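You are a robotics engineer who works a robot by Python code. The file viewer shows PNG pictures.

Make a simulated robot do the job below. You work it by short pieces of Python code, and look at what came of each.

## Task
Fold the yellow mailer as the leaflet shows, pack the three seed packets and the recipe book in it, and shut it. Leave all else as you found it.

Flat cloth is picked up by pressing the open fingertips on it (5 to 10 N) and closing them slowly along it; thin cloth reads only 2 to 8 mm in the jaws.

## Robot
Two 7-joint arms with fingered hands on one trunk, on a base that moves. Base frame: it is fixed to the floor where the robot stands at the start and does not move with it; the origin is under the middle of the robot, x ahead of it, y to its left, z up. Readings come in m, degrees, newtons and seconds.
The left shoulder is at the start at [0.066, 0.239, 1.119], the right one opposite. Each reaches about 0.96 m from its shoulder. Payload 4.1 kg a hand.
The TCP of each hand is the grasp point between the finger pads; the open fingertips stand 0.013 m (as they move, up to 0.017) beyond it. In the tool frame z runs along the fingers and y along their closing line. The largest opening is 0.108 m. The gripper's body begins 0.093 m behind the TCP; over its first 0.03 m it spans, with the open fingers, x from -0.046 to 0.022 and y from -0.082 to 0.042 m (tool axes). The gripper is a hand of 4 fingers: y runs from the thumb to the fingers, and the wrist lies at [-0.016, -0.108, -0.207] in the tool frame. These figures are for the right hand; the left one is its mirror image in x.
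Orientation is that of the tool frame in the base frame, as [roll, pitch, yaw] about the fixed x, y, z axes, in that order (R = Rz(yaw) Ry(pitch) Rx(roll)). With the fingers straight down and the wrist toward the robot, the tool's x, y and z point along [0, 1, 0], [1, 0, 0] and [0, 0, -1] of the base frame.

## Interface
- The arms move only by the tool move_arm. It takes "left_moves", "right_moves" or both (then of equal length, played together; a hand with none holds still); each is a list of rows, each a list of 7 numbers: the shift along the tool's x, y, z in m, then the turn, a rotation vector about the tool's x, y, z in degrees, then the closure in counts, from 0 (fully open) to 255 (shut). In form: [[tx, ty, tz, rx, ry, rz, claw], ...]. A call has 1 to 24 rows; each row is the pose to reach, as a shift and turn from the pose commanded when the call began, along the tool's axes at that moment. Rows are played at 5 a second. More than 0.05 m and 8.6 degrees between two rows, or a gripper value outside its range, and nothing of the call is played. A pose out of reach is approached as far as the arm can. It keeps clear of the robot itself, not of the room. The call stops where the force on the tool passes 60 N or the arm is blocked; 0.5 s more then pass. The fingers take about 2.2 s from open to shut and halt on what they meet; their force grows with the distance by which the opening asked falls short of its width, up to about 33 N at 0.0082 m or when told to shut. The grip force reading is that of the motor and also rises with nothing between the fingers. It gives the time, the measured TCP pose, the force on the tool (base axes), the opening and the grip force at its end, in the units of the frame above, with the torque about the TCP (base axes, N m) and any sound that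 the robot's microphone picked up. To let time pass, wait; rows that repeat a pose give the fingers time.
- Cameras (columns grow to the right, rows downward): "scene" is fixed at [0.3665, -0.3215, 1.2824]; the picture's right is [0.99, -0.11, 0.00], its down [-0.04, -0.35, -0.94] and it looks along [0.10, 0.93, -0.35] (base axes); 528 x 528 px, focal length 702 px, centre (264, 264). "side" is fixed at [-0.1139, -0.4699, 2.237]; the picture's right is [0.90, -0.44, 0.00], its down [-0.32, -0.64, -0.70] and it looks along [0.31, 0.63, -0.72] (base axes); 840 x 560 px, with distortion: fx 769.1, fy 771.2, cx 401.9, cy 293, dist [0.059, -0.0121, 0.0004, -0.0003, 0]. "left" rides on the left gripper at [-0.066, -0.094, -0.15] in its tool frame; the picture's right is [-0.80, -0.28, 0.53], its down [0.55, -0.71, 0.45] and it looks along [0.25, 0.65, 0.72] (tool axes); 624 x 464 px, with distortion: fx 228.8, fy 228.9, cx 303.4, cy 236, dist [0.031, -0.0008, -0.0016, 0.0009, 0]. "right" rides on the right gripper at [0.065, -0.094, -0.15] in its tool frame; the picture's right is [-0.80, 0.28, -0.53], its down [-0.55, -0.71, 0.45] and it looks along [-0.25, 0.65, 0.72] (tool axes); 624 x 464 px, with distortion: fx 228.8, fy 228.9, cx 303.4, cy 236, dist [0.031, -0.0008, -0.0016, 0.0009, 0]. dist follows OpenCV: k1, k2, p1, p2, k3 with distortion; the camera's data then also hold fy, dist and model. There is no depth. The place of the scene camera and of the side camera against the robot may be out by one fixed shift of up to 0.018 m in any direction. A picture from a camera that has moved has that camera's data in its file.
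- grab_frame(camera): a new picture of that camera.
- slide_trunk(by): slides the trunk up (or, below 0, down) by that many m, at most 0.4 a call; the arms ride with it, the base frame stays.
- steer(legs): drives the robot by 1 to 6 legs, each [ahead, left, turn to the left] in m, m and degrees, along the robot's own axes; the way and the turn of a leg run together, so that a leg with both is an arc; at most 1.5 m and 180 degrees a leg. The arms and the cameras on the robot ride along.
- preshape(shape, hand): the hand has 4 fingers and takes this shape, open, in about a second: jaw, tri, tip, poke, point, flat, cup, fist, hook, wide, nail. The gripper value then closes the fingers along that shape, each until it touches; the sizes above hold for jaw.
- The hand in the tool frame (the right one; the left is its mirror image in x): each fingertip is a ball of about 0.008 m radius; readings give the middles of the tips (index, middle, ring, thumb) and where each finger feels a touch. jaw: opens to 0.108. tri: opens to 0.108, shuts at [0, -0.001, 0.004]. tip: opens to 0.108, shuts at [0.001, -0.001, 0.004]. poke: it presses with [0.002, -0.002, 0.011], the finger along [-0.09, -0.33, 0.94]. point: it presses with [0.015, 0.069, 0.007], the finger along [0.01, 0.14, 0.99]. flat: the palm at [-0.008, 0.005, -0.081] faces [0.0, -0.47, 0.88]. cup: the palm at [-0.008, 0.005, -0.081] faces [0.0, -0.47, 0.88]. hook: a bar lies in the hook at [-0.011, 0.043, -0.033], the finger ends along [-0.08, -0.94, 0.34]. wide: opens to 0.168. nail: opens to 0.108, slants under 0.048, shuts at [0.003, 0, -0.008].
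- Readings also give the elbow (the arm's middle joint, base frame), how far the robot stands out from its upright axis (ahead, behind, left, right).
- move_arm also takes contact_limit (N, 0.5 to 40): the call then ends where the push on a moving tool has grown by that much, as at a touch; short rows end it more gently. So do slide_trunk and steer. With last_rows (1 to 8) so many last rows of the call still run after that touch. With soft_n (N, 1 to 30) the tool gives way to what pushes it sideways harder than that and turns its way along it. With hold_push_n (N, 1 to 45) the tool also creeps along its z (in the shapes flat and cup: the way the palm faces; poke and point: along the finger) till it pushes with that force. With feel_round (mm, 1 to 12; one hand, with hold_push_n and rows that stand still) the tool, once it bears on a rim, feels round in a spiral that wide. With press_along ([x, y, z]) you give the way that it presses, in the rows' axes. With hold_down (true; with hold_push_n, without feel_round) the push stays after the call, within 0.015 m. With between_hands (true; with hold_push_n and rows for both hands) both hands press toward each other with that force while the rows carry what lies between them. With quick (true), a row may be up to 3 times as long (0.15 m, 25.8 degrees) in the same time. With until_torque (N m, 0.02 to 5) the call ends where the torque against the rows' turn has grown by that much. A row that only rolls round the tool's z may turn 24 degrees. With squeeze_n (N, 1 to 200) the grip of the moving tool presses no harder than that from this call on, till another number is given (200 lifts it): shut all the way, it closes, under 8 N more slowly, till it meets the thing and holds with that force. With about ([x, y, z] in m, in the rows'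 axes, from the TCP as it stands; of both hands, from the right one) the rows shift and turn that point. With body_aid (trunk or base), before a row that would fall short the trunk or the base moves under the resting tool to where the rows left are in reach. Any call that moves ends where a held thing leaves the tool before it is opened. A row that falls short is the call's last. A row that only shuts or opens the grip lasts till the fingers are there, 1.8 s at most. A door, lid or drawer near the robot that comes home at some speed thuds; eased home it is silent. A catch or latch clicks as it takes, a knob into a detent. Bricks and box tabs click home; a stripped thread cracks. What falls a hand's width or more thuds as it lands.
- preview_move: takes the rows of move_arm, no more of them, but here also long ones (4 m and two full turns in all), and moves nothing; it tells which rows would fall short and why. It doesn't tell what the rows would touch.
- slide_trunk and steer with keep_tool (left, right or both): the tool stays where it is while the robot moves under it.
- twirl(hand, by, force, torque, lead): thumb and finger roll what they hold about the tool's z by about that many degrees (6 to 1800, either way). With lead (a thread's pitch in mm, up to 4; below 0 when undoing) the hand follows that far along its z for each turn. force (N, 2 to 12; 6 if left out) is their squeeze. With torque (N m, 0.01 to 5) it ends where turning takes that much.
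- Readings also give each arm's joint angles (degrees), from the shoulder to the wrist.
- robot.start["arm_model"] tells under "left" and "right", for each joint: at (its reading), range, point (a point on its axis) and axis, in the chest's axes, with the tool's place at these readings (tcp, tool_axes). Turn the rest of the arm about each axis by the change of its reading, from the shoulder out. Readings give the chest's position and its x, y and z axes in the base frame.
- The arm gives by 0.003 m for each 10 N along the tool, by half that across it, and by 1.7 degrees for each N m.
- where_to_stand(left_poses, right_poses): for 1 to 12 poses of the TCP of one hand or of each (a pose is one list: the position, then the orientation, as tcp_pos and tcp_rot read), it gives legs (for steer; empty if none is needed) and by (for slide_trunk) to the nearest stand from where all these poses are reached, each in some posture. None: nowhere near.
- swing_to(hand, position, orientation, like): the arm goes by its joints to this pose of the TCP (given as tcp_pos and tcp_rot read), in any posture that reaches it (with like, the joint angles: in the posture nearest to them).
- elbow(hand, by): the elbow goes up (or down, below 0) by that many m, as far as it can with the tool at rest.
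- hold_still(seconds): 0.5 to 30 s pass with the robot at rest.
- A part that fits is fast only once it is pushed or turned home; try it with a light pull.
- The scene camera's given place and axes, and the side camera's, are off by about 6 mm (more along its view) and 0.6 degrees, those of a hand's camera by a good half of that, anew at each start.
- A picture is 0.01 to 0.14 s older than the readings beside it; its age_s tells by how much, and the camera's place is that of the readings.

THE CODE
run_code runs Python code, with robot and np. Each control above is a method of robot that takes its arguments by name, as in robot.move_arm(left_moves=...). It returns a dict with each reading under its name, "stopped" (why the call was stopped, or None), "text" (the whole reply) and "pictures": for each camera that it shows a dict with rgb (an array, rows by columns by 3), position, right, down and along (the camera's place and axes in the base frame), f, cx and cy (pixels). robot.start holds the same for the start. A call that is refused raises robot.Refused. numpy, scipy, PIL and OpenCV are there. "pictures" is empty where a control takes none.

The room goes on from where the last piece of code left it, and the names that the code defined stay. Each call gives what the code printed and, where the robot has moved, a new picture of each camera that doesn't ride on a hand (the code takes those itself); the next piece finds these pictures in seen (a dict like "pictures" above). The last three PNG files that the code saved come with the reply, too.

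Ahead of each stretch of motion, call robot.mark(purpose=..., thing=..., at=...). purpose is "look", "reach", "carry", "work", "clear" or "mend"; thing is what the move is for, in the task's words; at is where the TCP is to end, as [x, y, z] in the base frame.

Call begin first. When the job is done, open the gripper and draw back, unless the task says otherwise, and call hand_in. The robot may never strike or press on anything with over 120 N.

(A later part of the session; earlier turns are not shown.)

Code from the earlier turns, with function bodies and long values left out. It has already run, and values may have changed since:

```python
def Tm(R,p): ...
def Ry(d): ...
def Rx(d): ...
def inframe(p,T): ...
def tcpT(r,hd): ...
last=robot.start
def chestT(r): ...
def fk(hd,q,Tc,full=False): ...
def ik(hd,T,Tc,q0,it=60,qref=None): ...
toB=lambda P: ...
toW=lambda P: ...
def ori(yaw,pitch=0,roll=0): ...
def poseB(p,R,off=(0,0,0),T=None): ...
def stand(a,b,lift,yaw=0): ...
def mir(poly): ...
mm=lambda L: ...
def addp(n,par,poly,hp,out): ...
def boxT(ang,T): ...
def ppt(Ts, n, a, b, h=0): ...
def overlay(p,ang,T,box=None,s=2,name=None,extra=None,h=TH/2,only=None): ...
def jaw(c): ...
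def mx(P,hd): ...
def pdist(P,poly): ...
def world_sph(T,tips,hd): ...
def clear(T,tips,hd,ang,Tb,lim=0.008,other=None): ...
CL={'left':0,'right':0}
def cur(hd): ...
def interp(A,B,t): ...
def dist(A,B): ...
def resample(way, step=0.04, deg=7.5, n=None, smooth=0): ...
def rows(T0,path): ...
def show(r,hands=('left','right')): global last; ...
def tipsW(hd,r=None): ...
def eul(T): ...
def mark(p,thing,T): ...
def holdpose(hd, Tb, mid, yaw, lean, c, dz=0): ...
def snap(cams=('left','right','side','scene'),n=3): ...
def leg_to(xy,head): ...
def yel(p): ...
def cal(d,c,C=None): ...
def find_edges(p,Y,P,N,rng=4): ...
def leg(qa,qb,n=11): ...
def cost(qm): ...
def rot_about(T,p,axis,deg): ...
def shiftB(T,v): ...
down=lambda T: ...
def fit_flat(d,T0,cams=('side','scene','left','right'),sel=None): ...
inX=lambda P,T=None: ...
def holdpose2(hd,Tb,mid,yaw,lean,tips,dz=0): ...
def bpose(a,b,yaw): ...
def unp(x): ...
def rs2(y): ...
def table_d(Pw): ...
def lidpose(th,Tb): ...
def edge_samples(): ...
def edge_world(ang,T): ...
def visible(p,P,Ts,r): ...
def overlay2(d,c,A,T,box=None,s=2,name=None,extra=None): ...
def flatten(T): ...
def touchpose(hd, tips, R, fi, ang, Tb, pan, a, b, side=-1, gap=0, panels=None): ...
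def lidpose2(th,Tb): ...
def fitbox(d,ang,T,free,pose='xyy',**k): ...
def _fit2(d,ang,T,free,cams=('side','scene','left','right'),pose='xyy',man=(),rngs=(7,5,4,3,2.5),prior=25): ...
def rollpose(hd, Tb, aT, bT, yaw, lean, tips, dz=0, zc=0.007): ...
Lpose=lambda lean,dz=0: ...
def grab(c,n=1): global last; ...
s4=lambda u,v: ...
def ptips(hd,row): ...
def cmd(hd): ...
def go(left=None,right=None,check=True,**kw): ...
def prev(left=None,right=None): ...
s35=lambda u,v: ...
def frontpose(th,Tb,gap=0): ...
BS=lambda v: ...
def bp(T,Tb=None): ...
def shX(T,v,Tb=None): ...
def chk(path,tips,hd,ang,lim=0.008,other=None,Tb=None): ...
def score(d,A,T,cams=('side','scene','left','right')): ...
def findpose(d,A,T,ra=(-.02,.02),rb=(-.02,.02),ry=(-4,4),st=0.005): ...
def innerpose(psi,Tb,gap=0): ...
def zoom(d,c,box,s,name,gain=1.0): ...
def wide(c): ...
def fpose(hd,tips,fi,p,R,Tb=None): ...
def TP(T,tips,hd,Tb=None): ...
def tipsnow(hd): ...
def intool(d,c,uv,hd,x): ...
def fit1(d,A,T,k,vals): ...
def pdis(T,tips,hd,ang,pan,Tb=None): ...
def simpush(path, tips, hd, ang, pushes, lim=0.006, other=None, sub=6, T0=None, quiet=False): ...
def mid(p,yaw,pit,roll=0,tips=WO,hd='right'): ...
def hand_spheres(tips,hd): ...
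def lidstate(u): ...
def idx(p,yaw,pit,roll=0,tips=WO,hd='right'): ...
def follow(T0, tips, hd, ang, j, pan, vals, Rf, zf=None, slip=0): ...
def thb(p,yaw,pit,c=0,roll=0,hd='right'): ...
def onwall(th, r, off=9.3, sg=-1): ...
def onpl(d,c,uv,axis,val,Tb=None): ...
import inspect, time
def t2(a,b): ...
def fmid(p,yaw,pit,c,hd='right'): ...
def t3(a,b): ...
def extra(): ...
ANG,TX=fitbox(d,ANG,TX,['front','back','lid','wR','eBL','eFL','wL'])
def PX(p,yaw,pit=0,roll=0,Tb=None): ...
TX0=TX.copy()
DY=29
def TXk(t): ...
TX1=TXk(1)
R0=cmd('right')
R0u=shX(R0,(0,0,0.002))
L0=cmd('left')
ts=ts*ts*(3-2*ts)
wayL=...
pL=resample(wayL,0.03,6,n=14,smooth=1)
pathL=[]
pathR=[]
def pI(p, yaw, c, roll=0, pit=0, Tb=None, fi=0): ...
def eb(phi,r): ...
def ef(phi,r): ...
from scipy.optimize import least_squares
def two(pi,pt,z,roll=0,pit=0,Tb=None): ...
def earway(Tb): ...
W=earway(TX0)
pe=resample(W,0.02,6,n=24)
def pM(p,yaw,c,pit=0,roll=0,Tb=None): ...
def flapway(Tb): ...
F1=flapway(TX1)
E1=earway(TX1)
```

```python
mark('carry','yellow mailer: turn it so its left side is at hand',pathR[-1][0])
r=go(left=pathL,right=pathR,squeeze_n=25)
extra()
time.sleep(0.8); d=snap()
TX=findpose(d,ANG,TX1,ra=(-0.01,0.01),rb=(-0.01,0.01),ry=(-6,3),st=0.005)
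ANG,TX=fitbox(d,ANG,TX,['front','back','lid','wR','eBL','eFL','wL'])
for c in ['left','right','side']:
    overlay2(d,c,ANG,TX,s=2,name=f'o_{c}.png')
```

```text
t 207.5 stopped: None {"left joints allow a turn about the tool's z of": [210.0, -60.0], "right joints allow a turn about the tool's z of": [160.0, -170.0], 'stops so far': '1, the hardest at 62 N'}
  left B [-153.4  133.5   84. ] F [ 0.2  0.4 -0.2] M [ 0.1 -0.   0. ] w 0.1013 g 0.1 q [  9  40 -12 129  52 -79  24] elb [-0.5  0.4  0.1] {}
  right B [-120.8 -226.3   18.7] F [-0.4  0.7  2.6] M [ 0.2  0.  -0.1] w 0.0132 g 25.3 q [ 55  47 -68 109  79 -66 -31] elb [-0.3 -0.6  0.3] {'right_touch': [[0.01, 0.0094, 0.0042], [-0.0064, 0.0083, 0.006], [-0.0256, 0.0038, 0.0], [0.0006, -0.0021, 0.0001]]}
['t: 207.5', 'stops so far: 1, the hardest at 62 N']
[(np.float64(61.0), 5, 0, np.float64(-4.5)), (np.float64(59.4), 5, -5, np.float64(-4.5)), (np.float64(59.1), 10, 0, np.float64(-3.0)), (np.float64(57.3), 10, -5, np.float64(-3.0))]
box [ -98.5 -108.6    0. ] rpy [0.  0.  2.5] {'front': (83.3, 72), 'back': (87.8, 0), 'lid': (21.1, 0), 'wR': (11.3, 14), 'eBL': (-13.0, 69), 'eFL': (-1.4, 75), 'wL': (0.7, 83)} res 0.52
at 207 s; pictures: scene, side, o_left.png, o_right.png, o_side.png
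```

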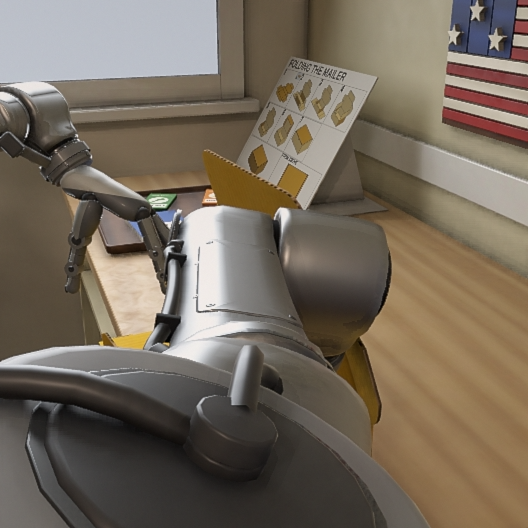

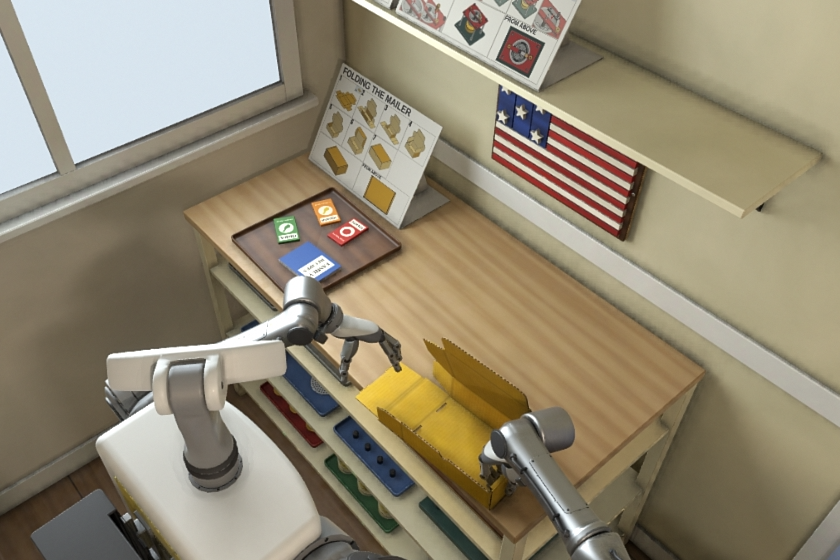

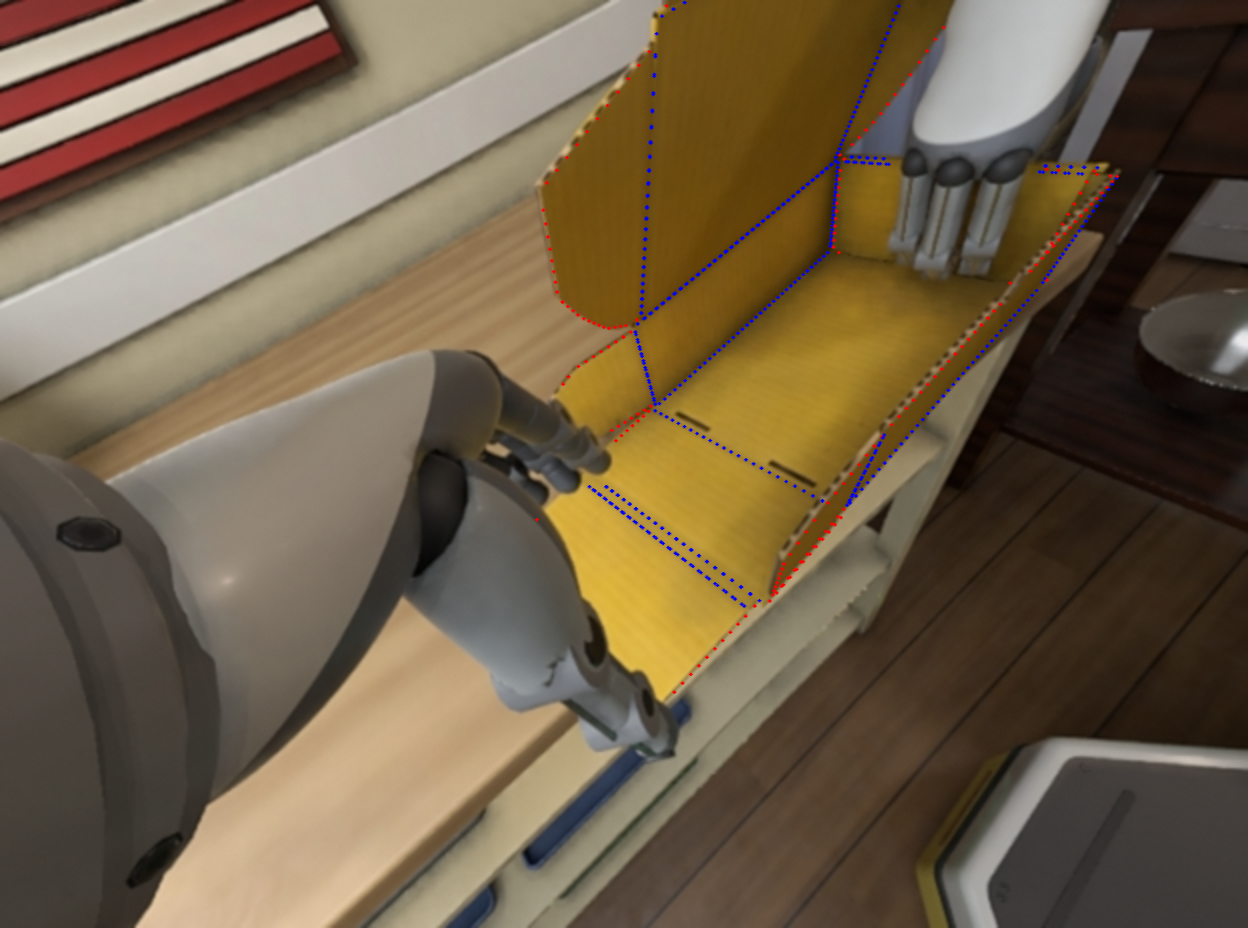

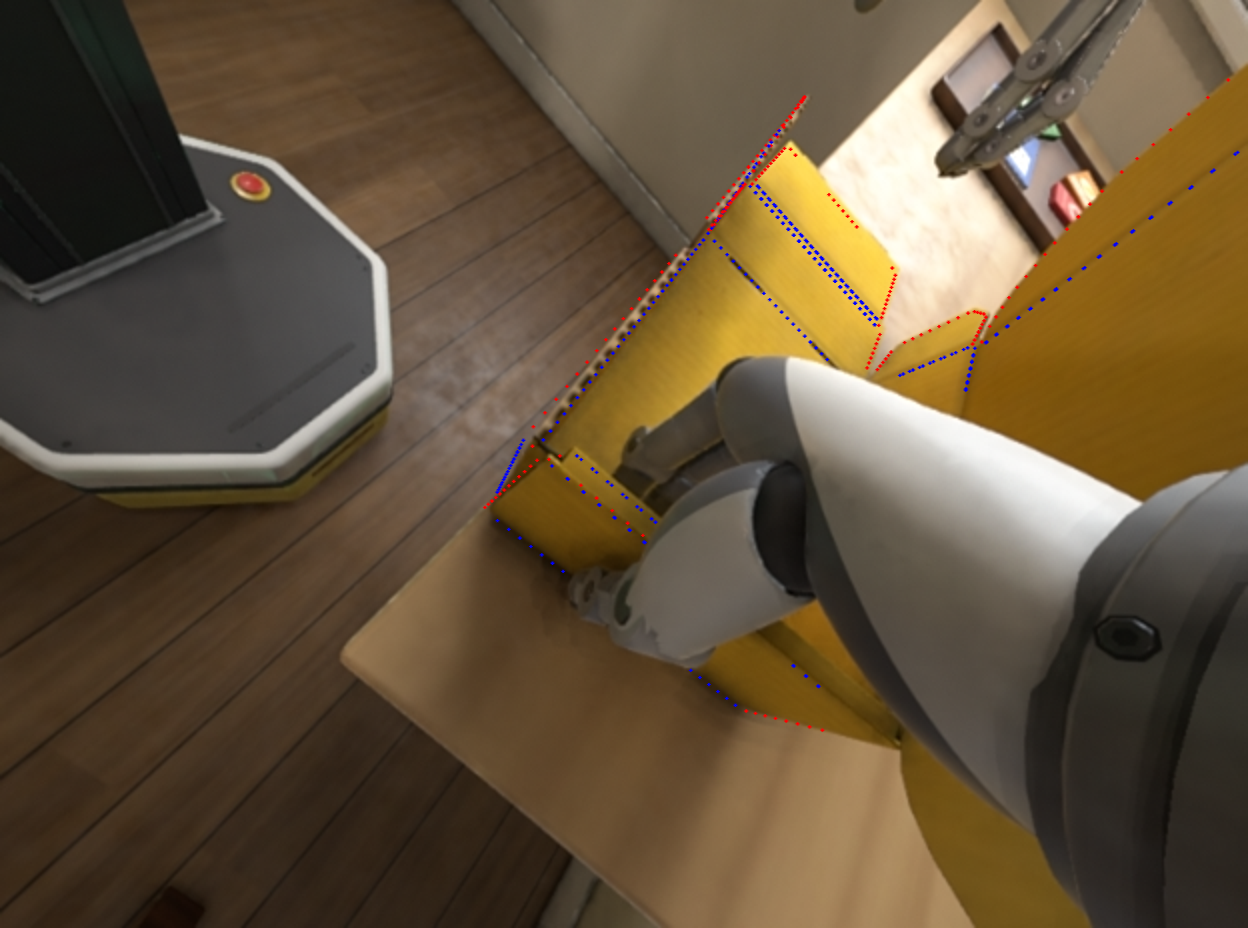

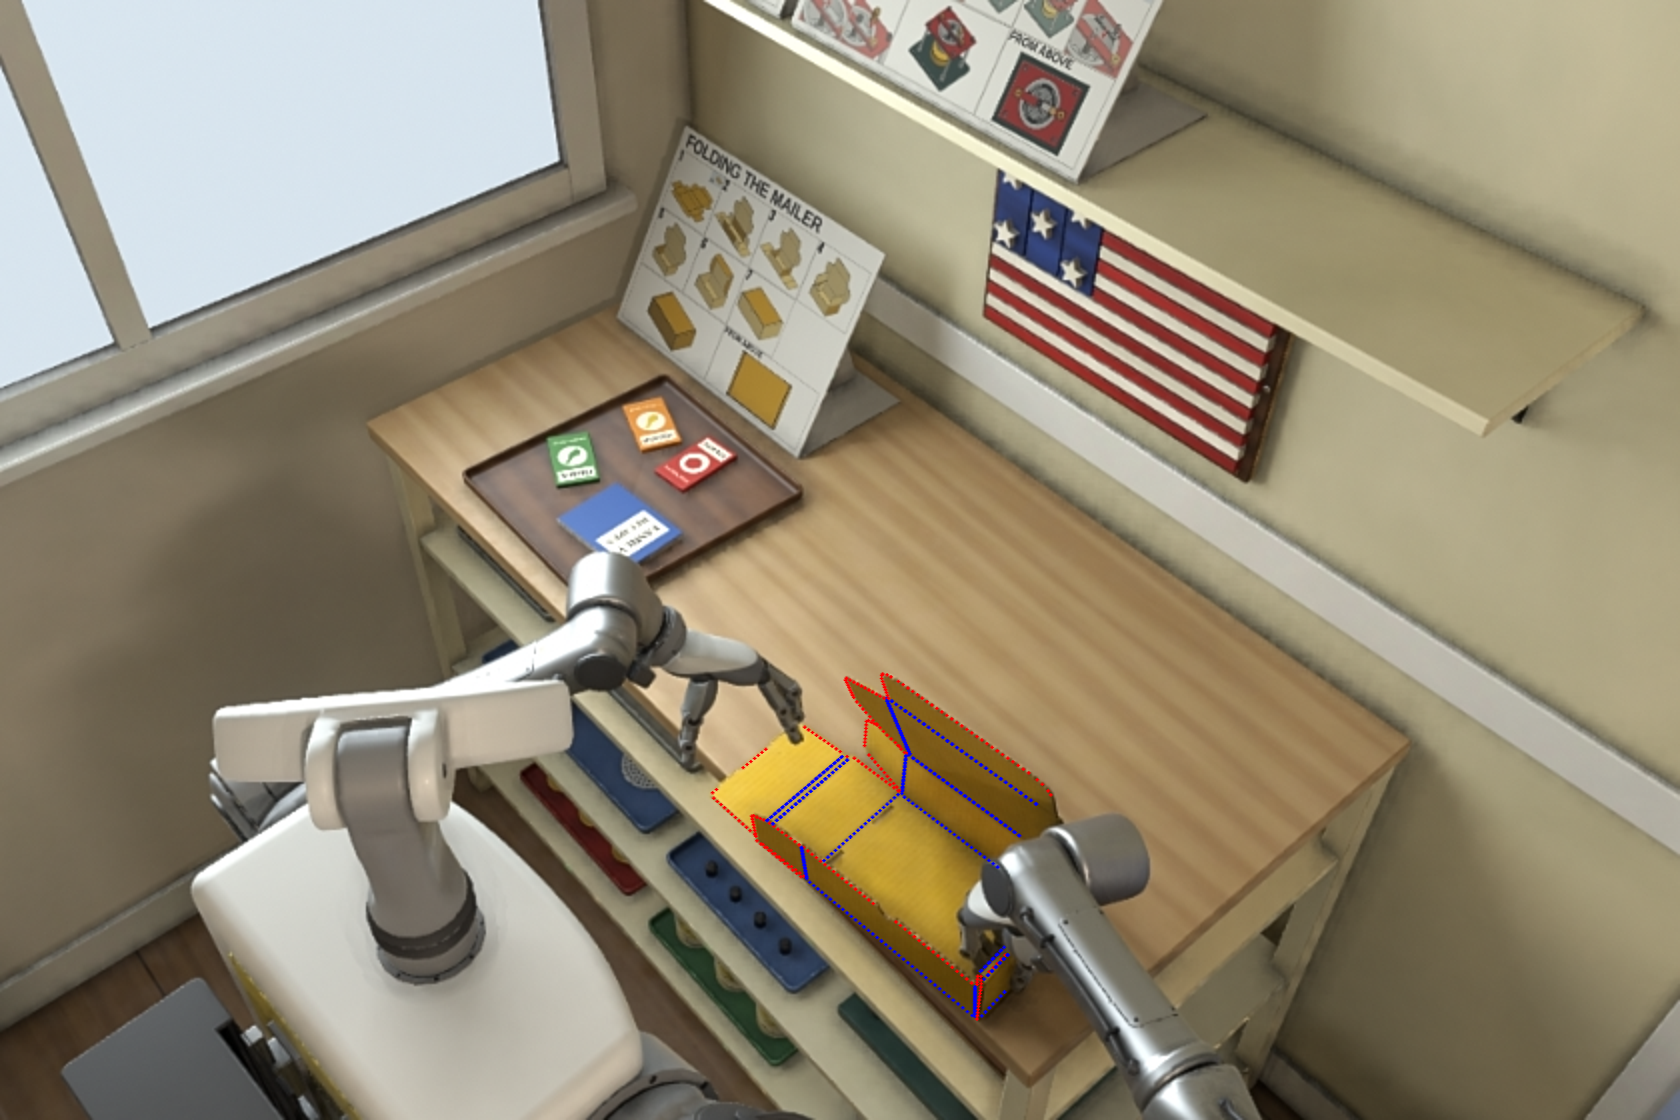

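```python
R0=cmd('right'); TXa=TX.copy()
pv=(TXa@np.array([-0.03,-0.115,0,1]))[:3]
TXb=rot_about(TXa,pv,[0,0,1],5)
Eb=earway(TXb)
L0=cmd('left')
pl=resample([(L0,100),(PX((40,265,68),-32,0,-18,TXb),100),Eb[0]],0.02,6,n=6,smooth=1)
pr=[(rot_about(R0,pv,[0,0,1],5.5*min(1,(k+1)/4)),255) for k in range(6)]
for T,c in pl: print(bp(T,TXb),clear(T,wide(c),'left',ANG,TXb,0.025))
mark('reach','left back ear',pl[-1][0])
r=go(left=pl,right=pr)
R1=cmd('right'); dn=R1[:3,:3].T@np.array([0,0,-1.])
mark('work','yellow mailer: hold it down by its right wall',R1)
r=go(right=[(R1,255)]*6,hold_push_n=18,press_along=[float(x) for x in dn],hold_down=True)
extra()
time.sleep(0.5); d=snap()
ANG,TX=fitbox(d,ANG,TXb,['front','back','lid','wR','eBL','eFL','wL'])
print(bp(cur('right')),bp(cur('left')))
overlay2(d,'left',ANG,TX,s=2,name='o_left.png')
```

```text
([3.0, 251.0, 80.0], 'yaw/pitch/roll', [-31.0, 0.0, -18.0]) {}
([17.0, 257.0, 76.0], 'yaw/pitch/roll', [-31.0, 0.0, -18.0]) {}
([31.0, 261.0, 70.0], 'yaw/pitch/roll', [-32.0, 0.0, -18.0]) {}
([45.0, 262.0, 64.0], 'yaw/pitch/roll', [-32.0, 0.0, -18.0]) {}
([57.0, 258.0, 55.0], 'yaw/pitch/roll', [-33.0, -0.0, -18.0]) {'eBL': 'idxT:23'}
([69.0, 253.0, 46.0], 'yaw/pitch/roll', [-34.0, -0.0, -18.0]) {'eBL': 'idxT:22'}
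t 209.3 stopped: None {"left joints allow a turn about the tool's z of": [190.0, -80.0], "right joints allow a turn about the tool's z of": [160.0, -170.0], 'stops so far': '1, the hardest at 62 N'}
  left B [-72.5 153.4  44.3] F [0.3 0.4 0.2] M [0. 0. 0.] w 0.1013 g 0.0 q [ 18  39 -15 110  58 -73  11] elb [-0.5  0.4  0.1] {}
  right B [-120.7 -226.6   18.7] F [0.5 0.5 2.7] M [ 0.1  0.  -0.1] w 0.0131 g 24.6 q [ 56  47 -69 108  82 -67 -38] elb [-0.3 -0.6  0.3] {'right_touch': [[0.0104, 0.0103, 0.0049], [-0.0065, 0.008, 0.0064], [-0.0263, 0.0023, -0.0006], [0.0, -0.0018, 0.0003]]}
t 211.0 stopped: None {'left_mean force': [-0.03, 0.0, -0.27], 'right_mean force': [-1.24, -2.0, 15.37], 'right_still pressing with': 18, "right joints allow a turn about the tool's z of": [160.0, -170.0], 'stops so far': '1, the hardest at 62 N'}
  left B [-73.  153.1  45.2] F [ 0.  -0.6 -0.4] M [-0.  0.  0.] w 0.1013 g 0.0 q [ 18  39 -15 109  58 -73  11] elb [-0.5  0.4  0.1] {}
  right B [-119.9 -226.5   17.5] F [-2.1 -2.1 17.7] M [ 0.1  0.  -0.1] w 0.013 g 25.3 q [ 56  47 -69 108  82 -66 -38] elb [-0.3 -0.6  0.3] {'right_touch': [[0.0104, 0.0091, 0.004], [-0.0076, 0.0071, 0.0056], [-0.0265, 0.0034, 0.0006], [0.0, -0.0034, -0.0008]]}
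['t: 211.0', 'stops so far: 1, the hardest at 62 N']
box [-105.2 -107.1    0. ] rpy [0.  0.  6.4] {'front': (84.0, 60), 'back': (86.2, 0), 'lid': (23.6, 0), 'wR': (16.8, 7), 'eBL': (-13.6, 78), 'eFL': (0.8, 69), 'wL': (1.9, 72)} res 0.6
([-28.0, -117.0, 18.0], 'yaw/pitch/roll', [98.0, -15.0, -0.0]) ([61.0, 255.0, 45.0], 'yaw/pitch/roll', [-33.0, -0.0, -18.0])
at 211 s; pictures: scene, side, o_left.png
```

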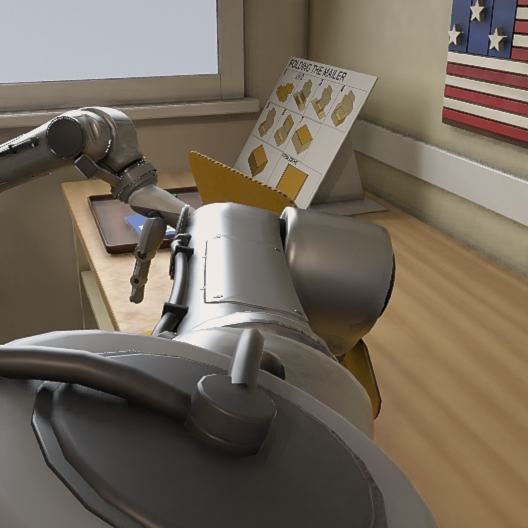

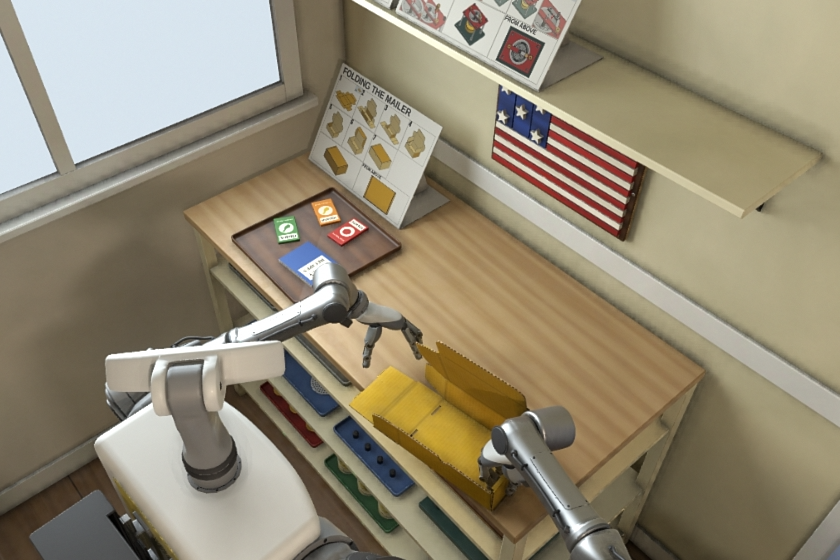

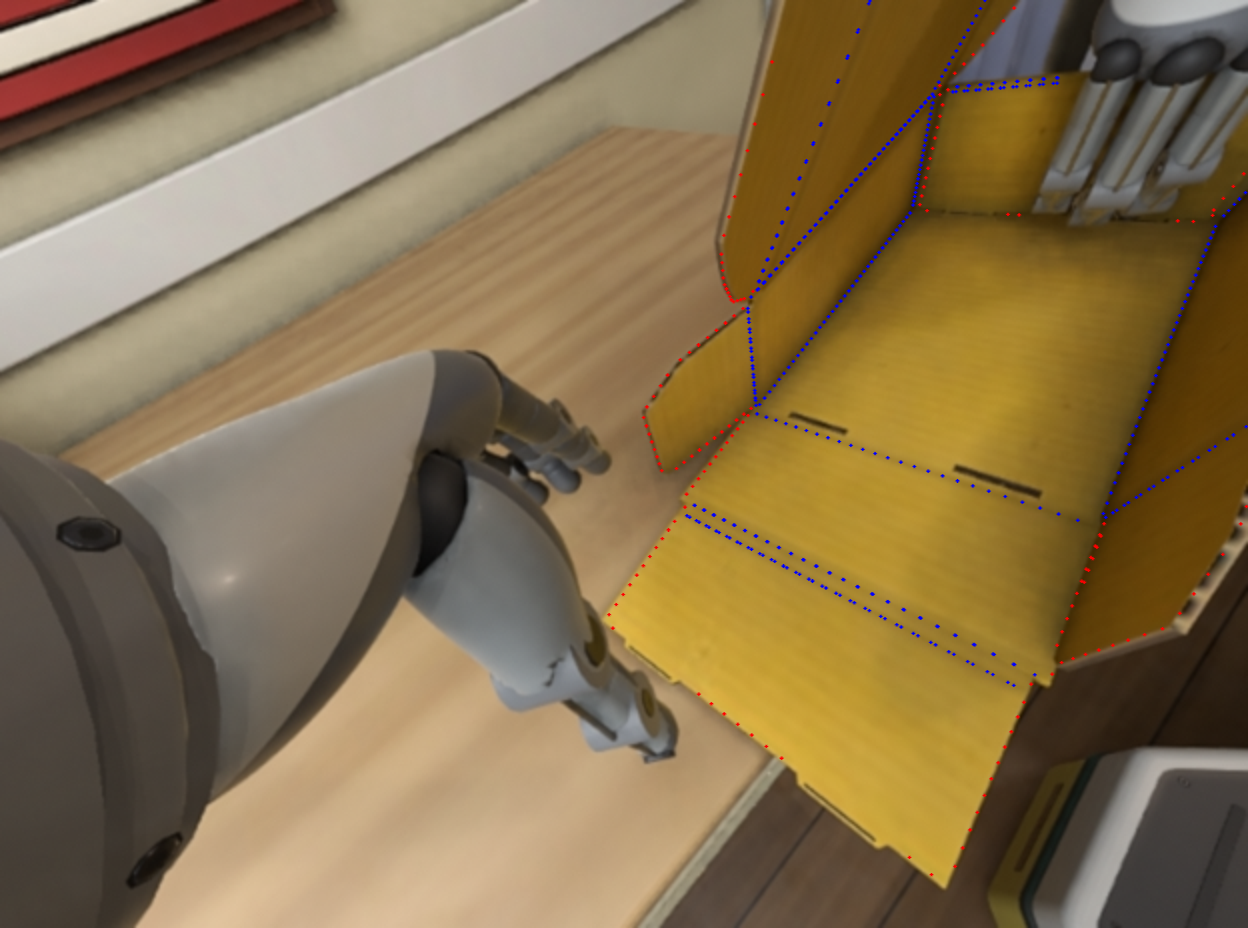

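```python
ANG.update(back=87.5,lid=22,wR=12,eFL=0,wL=1)
W=earway(TX)
W[1]=pI((112,173,32),-34,100,-18)
p1=resample([(cmd('left'),100),pI((116,196,36),-34,100,-18)]+W[1:8],0.02,6,n=14)
A_=simpush(p1,wide,'left',dict(ANG),{'eBL':('eBL',1),'eFL':('eFL',1)},lim=0.012,T0=cmd('left'))
```

```text
0 [123.0, 217.0, 33.0] {'eBL': -14, 'eFL': 0} {} {}
1 [126.0, 203.0, 29.0] {'eBL': -14, 'eFL': 0} {} {'eBL': 'idxT:11'}
2 [123.0, 187.0, 26.0] {'eBL': -14, 'eFL': 0} {} {'eBL': 'idxT:10'}
3 [107.0, 184.0, 26.0] {'eBL': -10, 'eFL': 0} {'eBL': ('idxT', [110, 172])} {}
4 [92.0, 181.0, 26.0] {'eBL': 6, 'eFL': 0} {'eBL': ('idxT', [110, 166])} {}
5 [77.0, 181.0, 27.0] {'eBL': 22, 'eFL': 0} {'eBL': ('idxT', [109, 168])} {}
6 [64.0, 177.0, 27.0] {'eBL': 37, 'eFL': 0} {'eBL': ('idxT', [108, 168])} {}
7 [51.0, 172.0, 28.0] {'eBL': 51, 'eFL': 0} {'eBL': ('idxT', [108, 171])} {}
8 [42.0, 163.0, 29.0] {'eBL': 63, 'eFL': 0} {'eBL': ('idxT', [107, 171])} {}
9 [34.0, 155.0, 29.0] {'eBL': 74, 'eFL': 0} {'eBL': ('idxT', [107, 173])} {}
10 [29.0, 147.0, 30.0] {'eBL': 84, 'eFL': 0} {'eBL': ('idxT', [107, 173])} {'eFL': 'th2:8'}
11 [26.0, 143.0, 31.0] {'eBL': 89, 'eFL': 0} {'eBL': ('idx2', [124, 175])} {'eFL': 'th2:8'}
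12 [25.0, 142.0, 31.0] {'eBL': 91, 'eFL': 0} {'eBL': ('idx2', [124, 175])} {'eFL': 'th2:7'}
13 [23.0, 141.0, 32.0] {'eBL': 93, 'eFL': 0} {'eBL': ('idx2', [134, 178])} {'eFL': 'th2:8'}
at 211 s; pictures: scene, side
```

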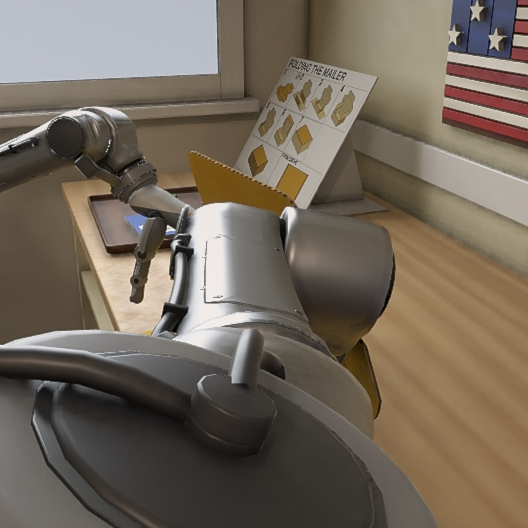

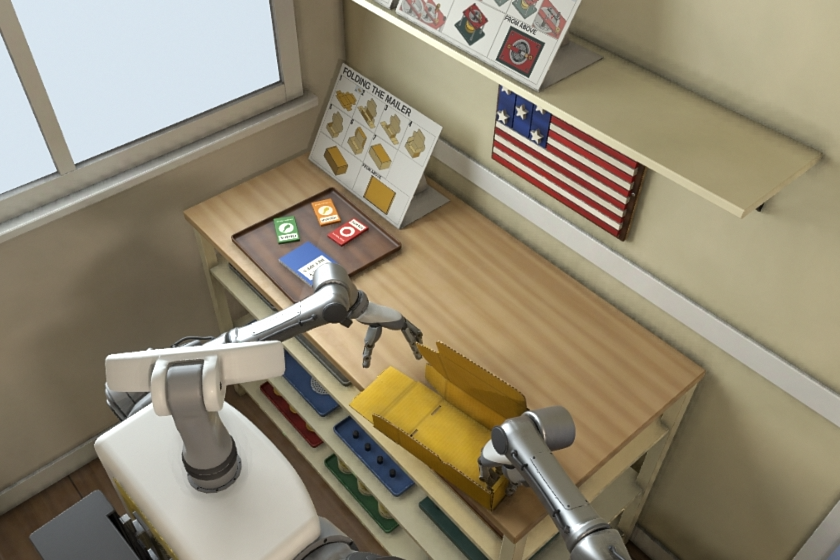

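```python
mark('work','left back ear: fold it in',p1[9][0])
r=go(left=p1[:10],contact_limit=8)
extra()
time.sleep(0.8); d=snap()
ANG['eBL']=74
ANG,TX=fitbox(d,ANG,TX,['front','back','lid','eBL','eFL','wL'])
print(bp(cur('right')),bp(cur('left')))
overlay2(d,'left',ANG,TX,s=2,name='o_left.png')
overlay2(d,'right',ANG,TX,box=(280,0,600,260),s=4,name='o_right.png')
```

```text
t 218.5 stopped: None {'right_still pressing with': 18, "left joints allow a turn about the tool's z of": [240.0, -70.0], 'stops so far': '1, the hardest at 62 N'}
  left B [-158.3   67.1   31.5] F [-1.1  0.6 -0.9] M [-0.   0.   0.1] w 0.1234 g 0.1 q [ 10  30 -28 128  25 -81  27] elb [-0.5  0.3  0.1] {'left_touch': [[-0.0158, 0.0693, -0.0001], None, None, None]}
  right B [-119.7 -226.2   17.4] F [-1.5 -0.6 18.4] M [ 0.1  0.  -0. ] w 0.0128 g 25.4 q [ 56  47 -69 108  82 -66 -38] elb [-0.3 -0.6  0.3] {'right_touch': [[0.0093, 0.0088, 0.0039], [-0.008, 0.0077, 0.0053], [-0.0271, 0.0029, 0.0001], [0.0017, -0.0028, 0.0009]]}
['t: 218.5', 'stops so far: 1, the hardest at 62 N']
box [-106.7 -106.7    0. ] rpy [0.  0.  7.1] {'front': (84.1, 88), 'back': (90.0, 0), 'lid': (18.9, 0), 'eBL': (71.8, 78), 'eFL': (-0.7, 83), 'wL': (-0.7, 74)} res 0.74
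([-28.0, -117.0, 17.0], 'yaw/pitch/roll', [98.0, -15.0, -0.0]) ([-30.0, 179.0, 32.0], 'yaw/pitch/roll', [-28.0, -0.0, -7.0])
at 219 s; pictures: scene, side, o_left.png, o_right.png
```

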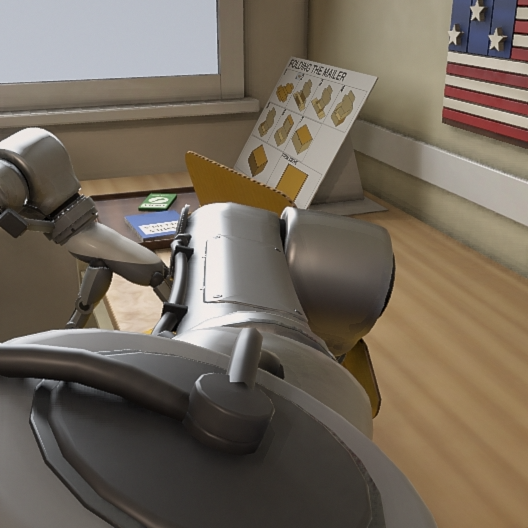

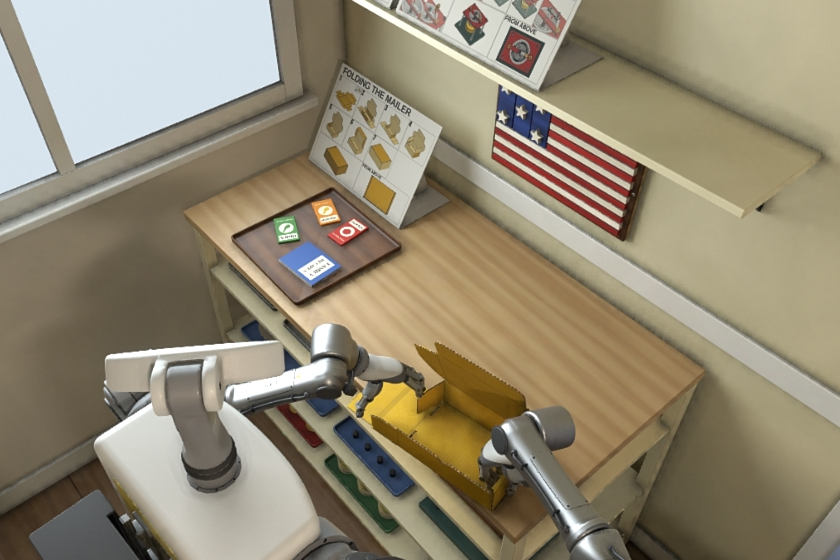

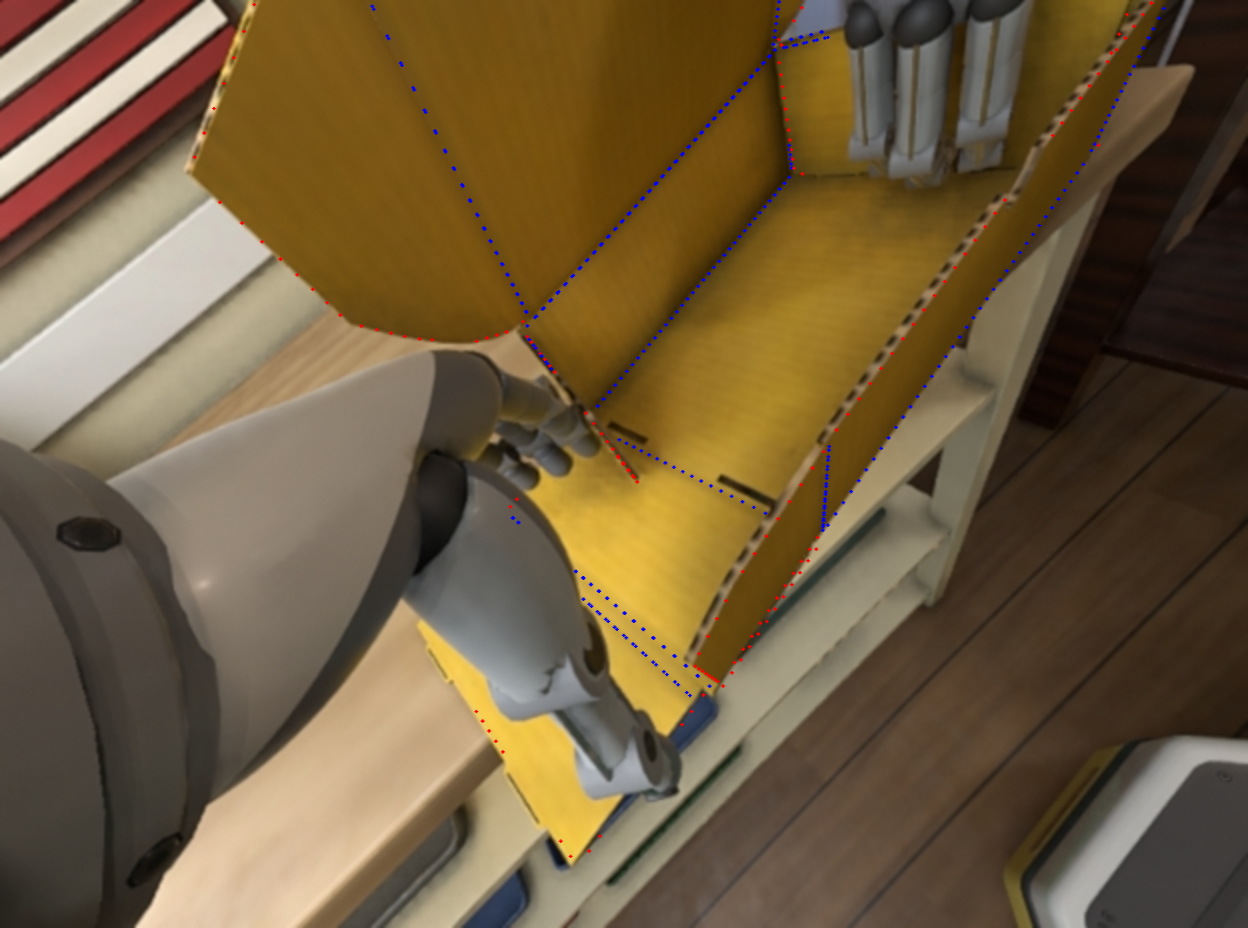

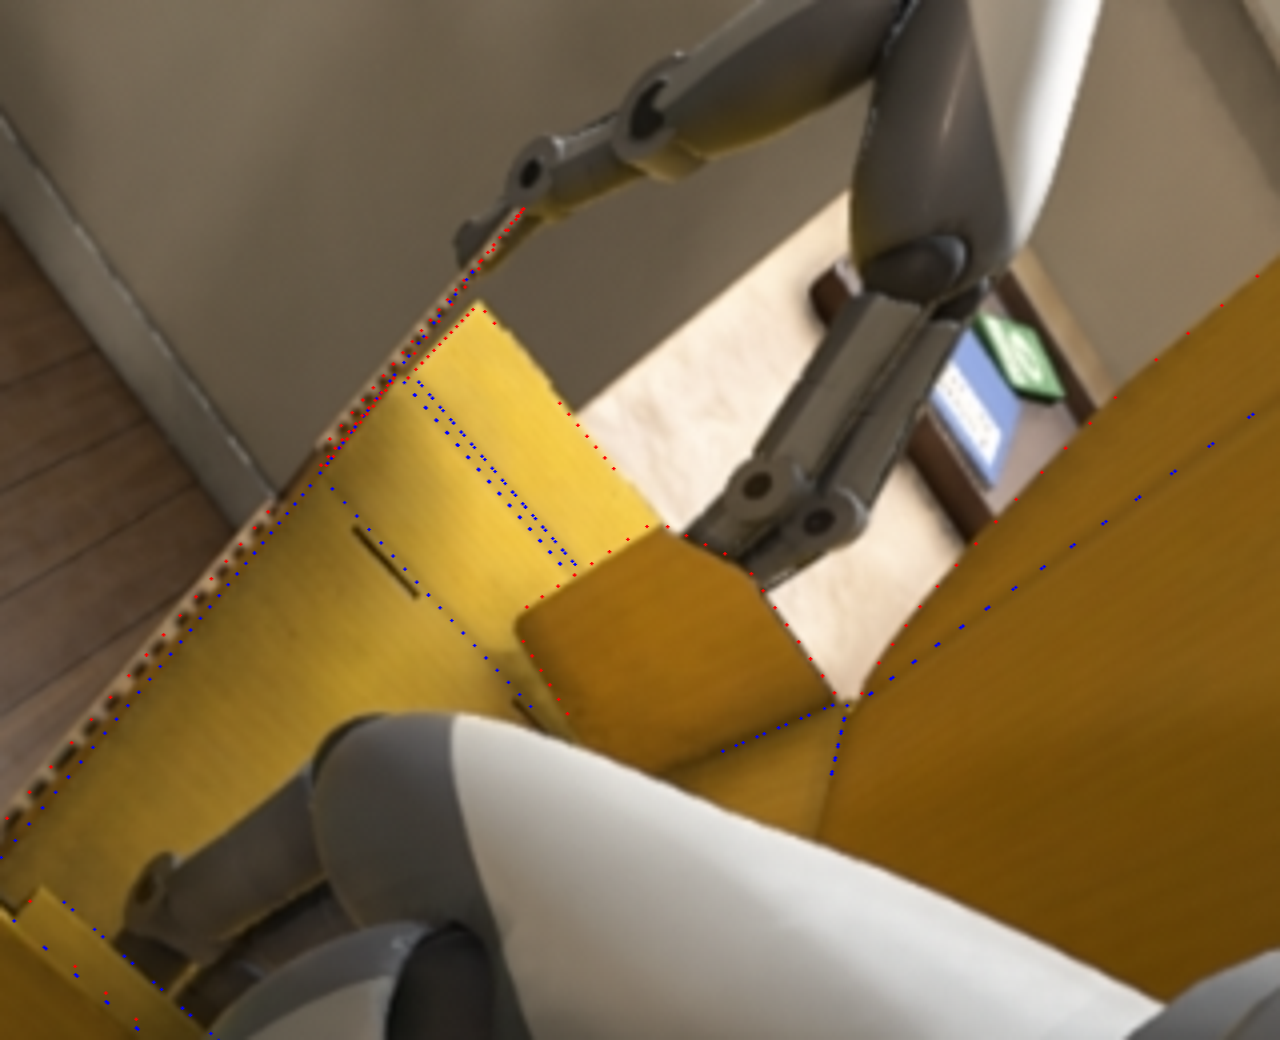

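```python
ANG.update(back=89.5,lid=20)
W=earway(TX)
p2=resample([(cmd('left'),CL['left'])]+W[6:13],0.012,4,n=16)
A_=simpush(p2,wide,'left',dict(ANG),{'eBL':('eBL',1),'eFL':('eFL',1)},lim=0.012,T0=cmd('left'))
print([round(c) for T,c in p2])
mark('work','left front ear: fold it in',p2[-1][0])
r=go(left=p2,contact_limit=8)
extra(); print(last['left_fingertips'])
time.sleep(0.8); d=snap()
ANG['eBL']=115; ANG['eFL']=90
print(fit1(d,ANG,TX,'eBL',np.arange(80,140,3)),fit1(d,ANG,TX,'eFL',np.arange(0,120,3)))
zoom(d,'left',(150,100,470,400),3,'z1.png')
zoom(d,'right',(280,0,600,260),4,'z2.png')
```

```text
0 [33.0, 150.0, 30.0] {'eBL': 80, 'eFL': -1} {'eBL': ('idxT', [109, 169])} {'eFL': 'th2:12'}
1 [29.0, 146.0, 30.0] {'eBL': 86, 'eFL': -1} {'eBL': ('idxT', [109, 171])} {'eFL': 'th2:7'}
2 [26.0, 143.0, 30.0] {'eBL': 89, 'eFL': -1} {'eBL': ('idx2', [127, 174])} {'eFL': 'th2:7'}
3 [26.0, 142.0, 31.0] {'eBL': 90, 'eFL': -1} {'eBL': ('idx2', [126, 174])} {'eFL': 'th2:7'}
4 [25.0, 142.0, 31.0] {'eBL': 92, 'eFL': -1} {'eBL': ('idx2', [126, 173])} {'eFL': 'th2:6'}
5 [23.0, 141.0, 32.0] {'eBL': 93, 'eFL': -1} {'eBL': ('idx2', [126, 174])} {'eFL': 'th2:7'}
6 [23.0, 140.0, 31.0] {'eBL': 94, 'eFL': -1} {'eBL': ('idx2', [135, 176])} {'eFL': 'th2:3'}
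7 [24.0, 139.0, 31.0] {'eBL': 95, 'eFL': 5} {'eFL': ('th2', [150, 166]), 'eBL': ('idx2', [135, 175])} {}
8 [25.0, 138.0, 32.0] {'eBL': 97, 'eFL': 17} {'eFL': ('th2', [148, 168]), 'eBL': ('idx2', [141, 171])} {}
9 [26.0, 138.0, 32.0] {'eBL': 99, 'eFL': 29} {'eFL': ('th2', [146, 171]), 'eBL': ('idx2', [141, 169])} {}
10 [26.0, 136.0, 32.0] {'eBL': 104, 'eFL': 44} {'eFL': ('th2', [144, 171]), 'eBL': ('idx2', [145, 163])} {'wL': 'rng1:10'}
11 [25.0, 134.0, 32.0] {'eBL': 109, 'eFL': 58} {'eFL': ('th3', [107, 169]), 'eBL': ('idx2', [148, 159])} {'wL': 'rng1:9'}
12 [24.0, 132.0, 32.0] {'eBL': 114, 'eFL': 72} {'eFL': ('th3', [106, 170]), 'eBL': ('idx2', [147, 157])} {'wL': 'rng1:9'}
13 [23.0, 130.0, 32.0] {'eBL': 117, 'eFL': 78} {'eFL': ('th3', [106, 169]), 'eBL': ('idx2', [147, 156])} {'wL': 'rng1:9'}
14 [23.0, 127.0, 32.0] {'eBL': 120, 'eFL': 85} {'eFL': ('th3', [105, 169]), 'eBL': ('idx2', [147, 156])} {'wL': 'rng1:10'}
15 [22.0, 125.0, 32.0] {'eBL': 123, 'eFL': 92} {'eFL': ('th2', [125, 162]), 'eBL': ('idx2', [146, 155])} {'wL': 'rng1:11'}
[66, 63, 62, 64, 66, 68, 78, 93, 111, 132, 159, 180, 197, 202, 206, 211]
t 223.3 stopped: None {'right_still pressing with': 18, "left joints allow a turn about the tool's z of": [260.0, -50.0], 'stops so far': '1, the hardest at 62 N'}
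  left B [-124.3   10.5   37.1] F [ 0.1  1.6 -0.1] M [-0.1 -0.  -0. ] w 0.0281 g 0.0 q [ 17  15 -37 119  -2 -95  43] elb [-0.5  0.2  0.1] {'left_touch': [[-0.0175, 0.0432, -0.0311], None, None, [-0.0088, -0.0361, -0.0317]]}
  right B [-119.6 -226.4   17.2] F [-1.8 -0.9 17.6] M [ 0.2  0.  -0.1] w 0.0127 g 24.8 q [ 56  47 -69 108  81 -66 -38] elb [-0.3 -0.6  0.3] {'right_touch': [[0.0093, 0.0095, 0.0028], [-0.0085, 0.0075, 0.0064], [-0.0265, 0.003, -0.0003], [0.0009, -0.0026, -0.0001]]}
['t: 223.3', 'stops so far: 1, the hardest at 62 N']
[[-0.0093, 0.0238, 0.0047], [0.0103, 0.0212, 0.0048], [0.0267, 0.0234, -0.0004], [0.0023, -0.0258, 0.0038]]
{'back': 89.5, 'lid': 20, 'wR': 12, 'eBL': 119.0, 'eBR': 89, 'tuck': np.float64(-1.983524833703806), 'front': np.float64(84.10817708471158), 'eFR': 89, 'eFL': 90, 'spR': 88, 'inR': 91, 'outR': 91, 'wL': np.float64(-0.7465808736458717)} {'back': 89.5, 'lid': 20, 'wR': 12, 'eBL': 115, 'eBR': 89, 'tuck': np.float64(-1.983524833703806), 'front': np.float64(84.10817708471158), 'eFR': 89, 'eFL': 96.0, 'spR': 88, 'inR': 91, 'outR': 91, 'wL': np.float64(-0.7465808736458717)}
at 223 s; pictures: scene, side, z1.png, z2.png
```

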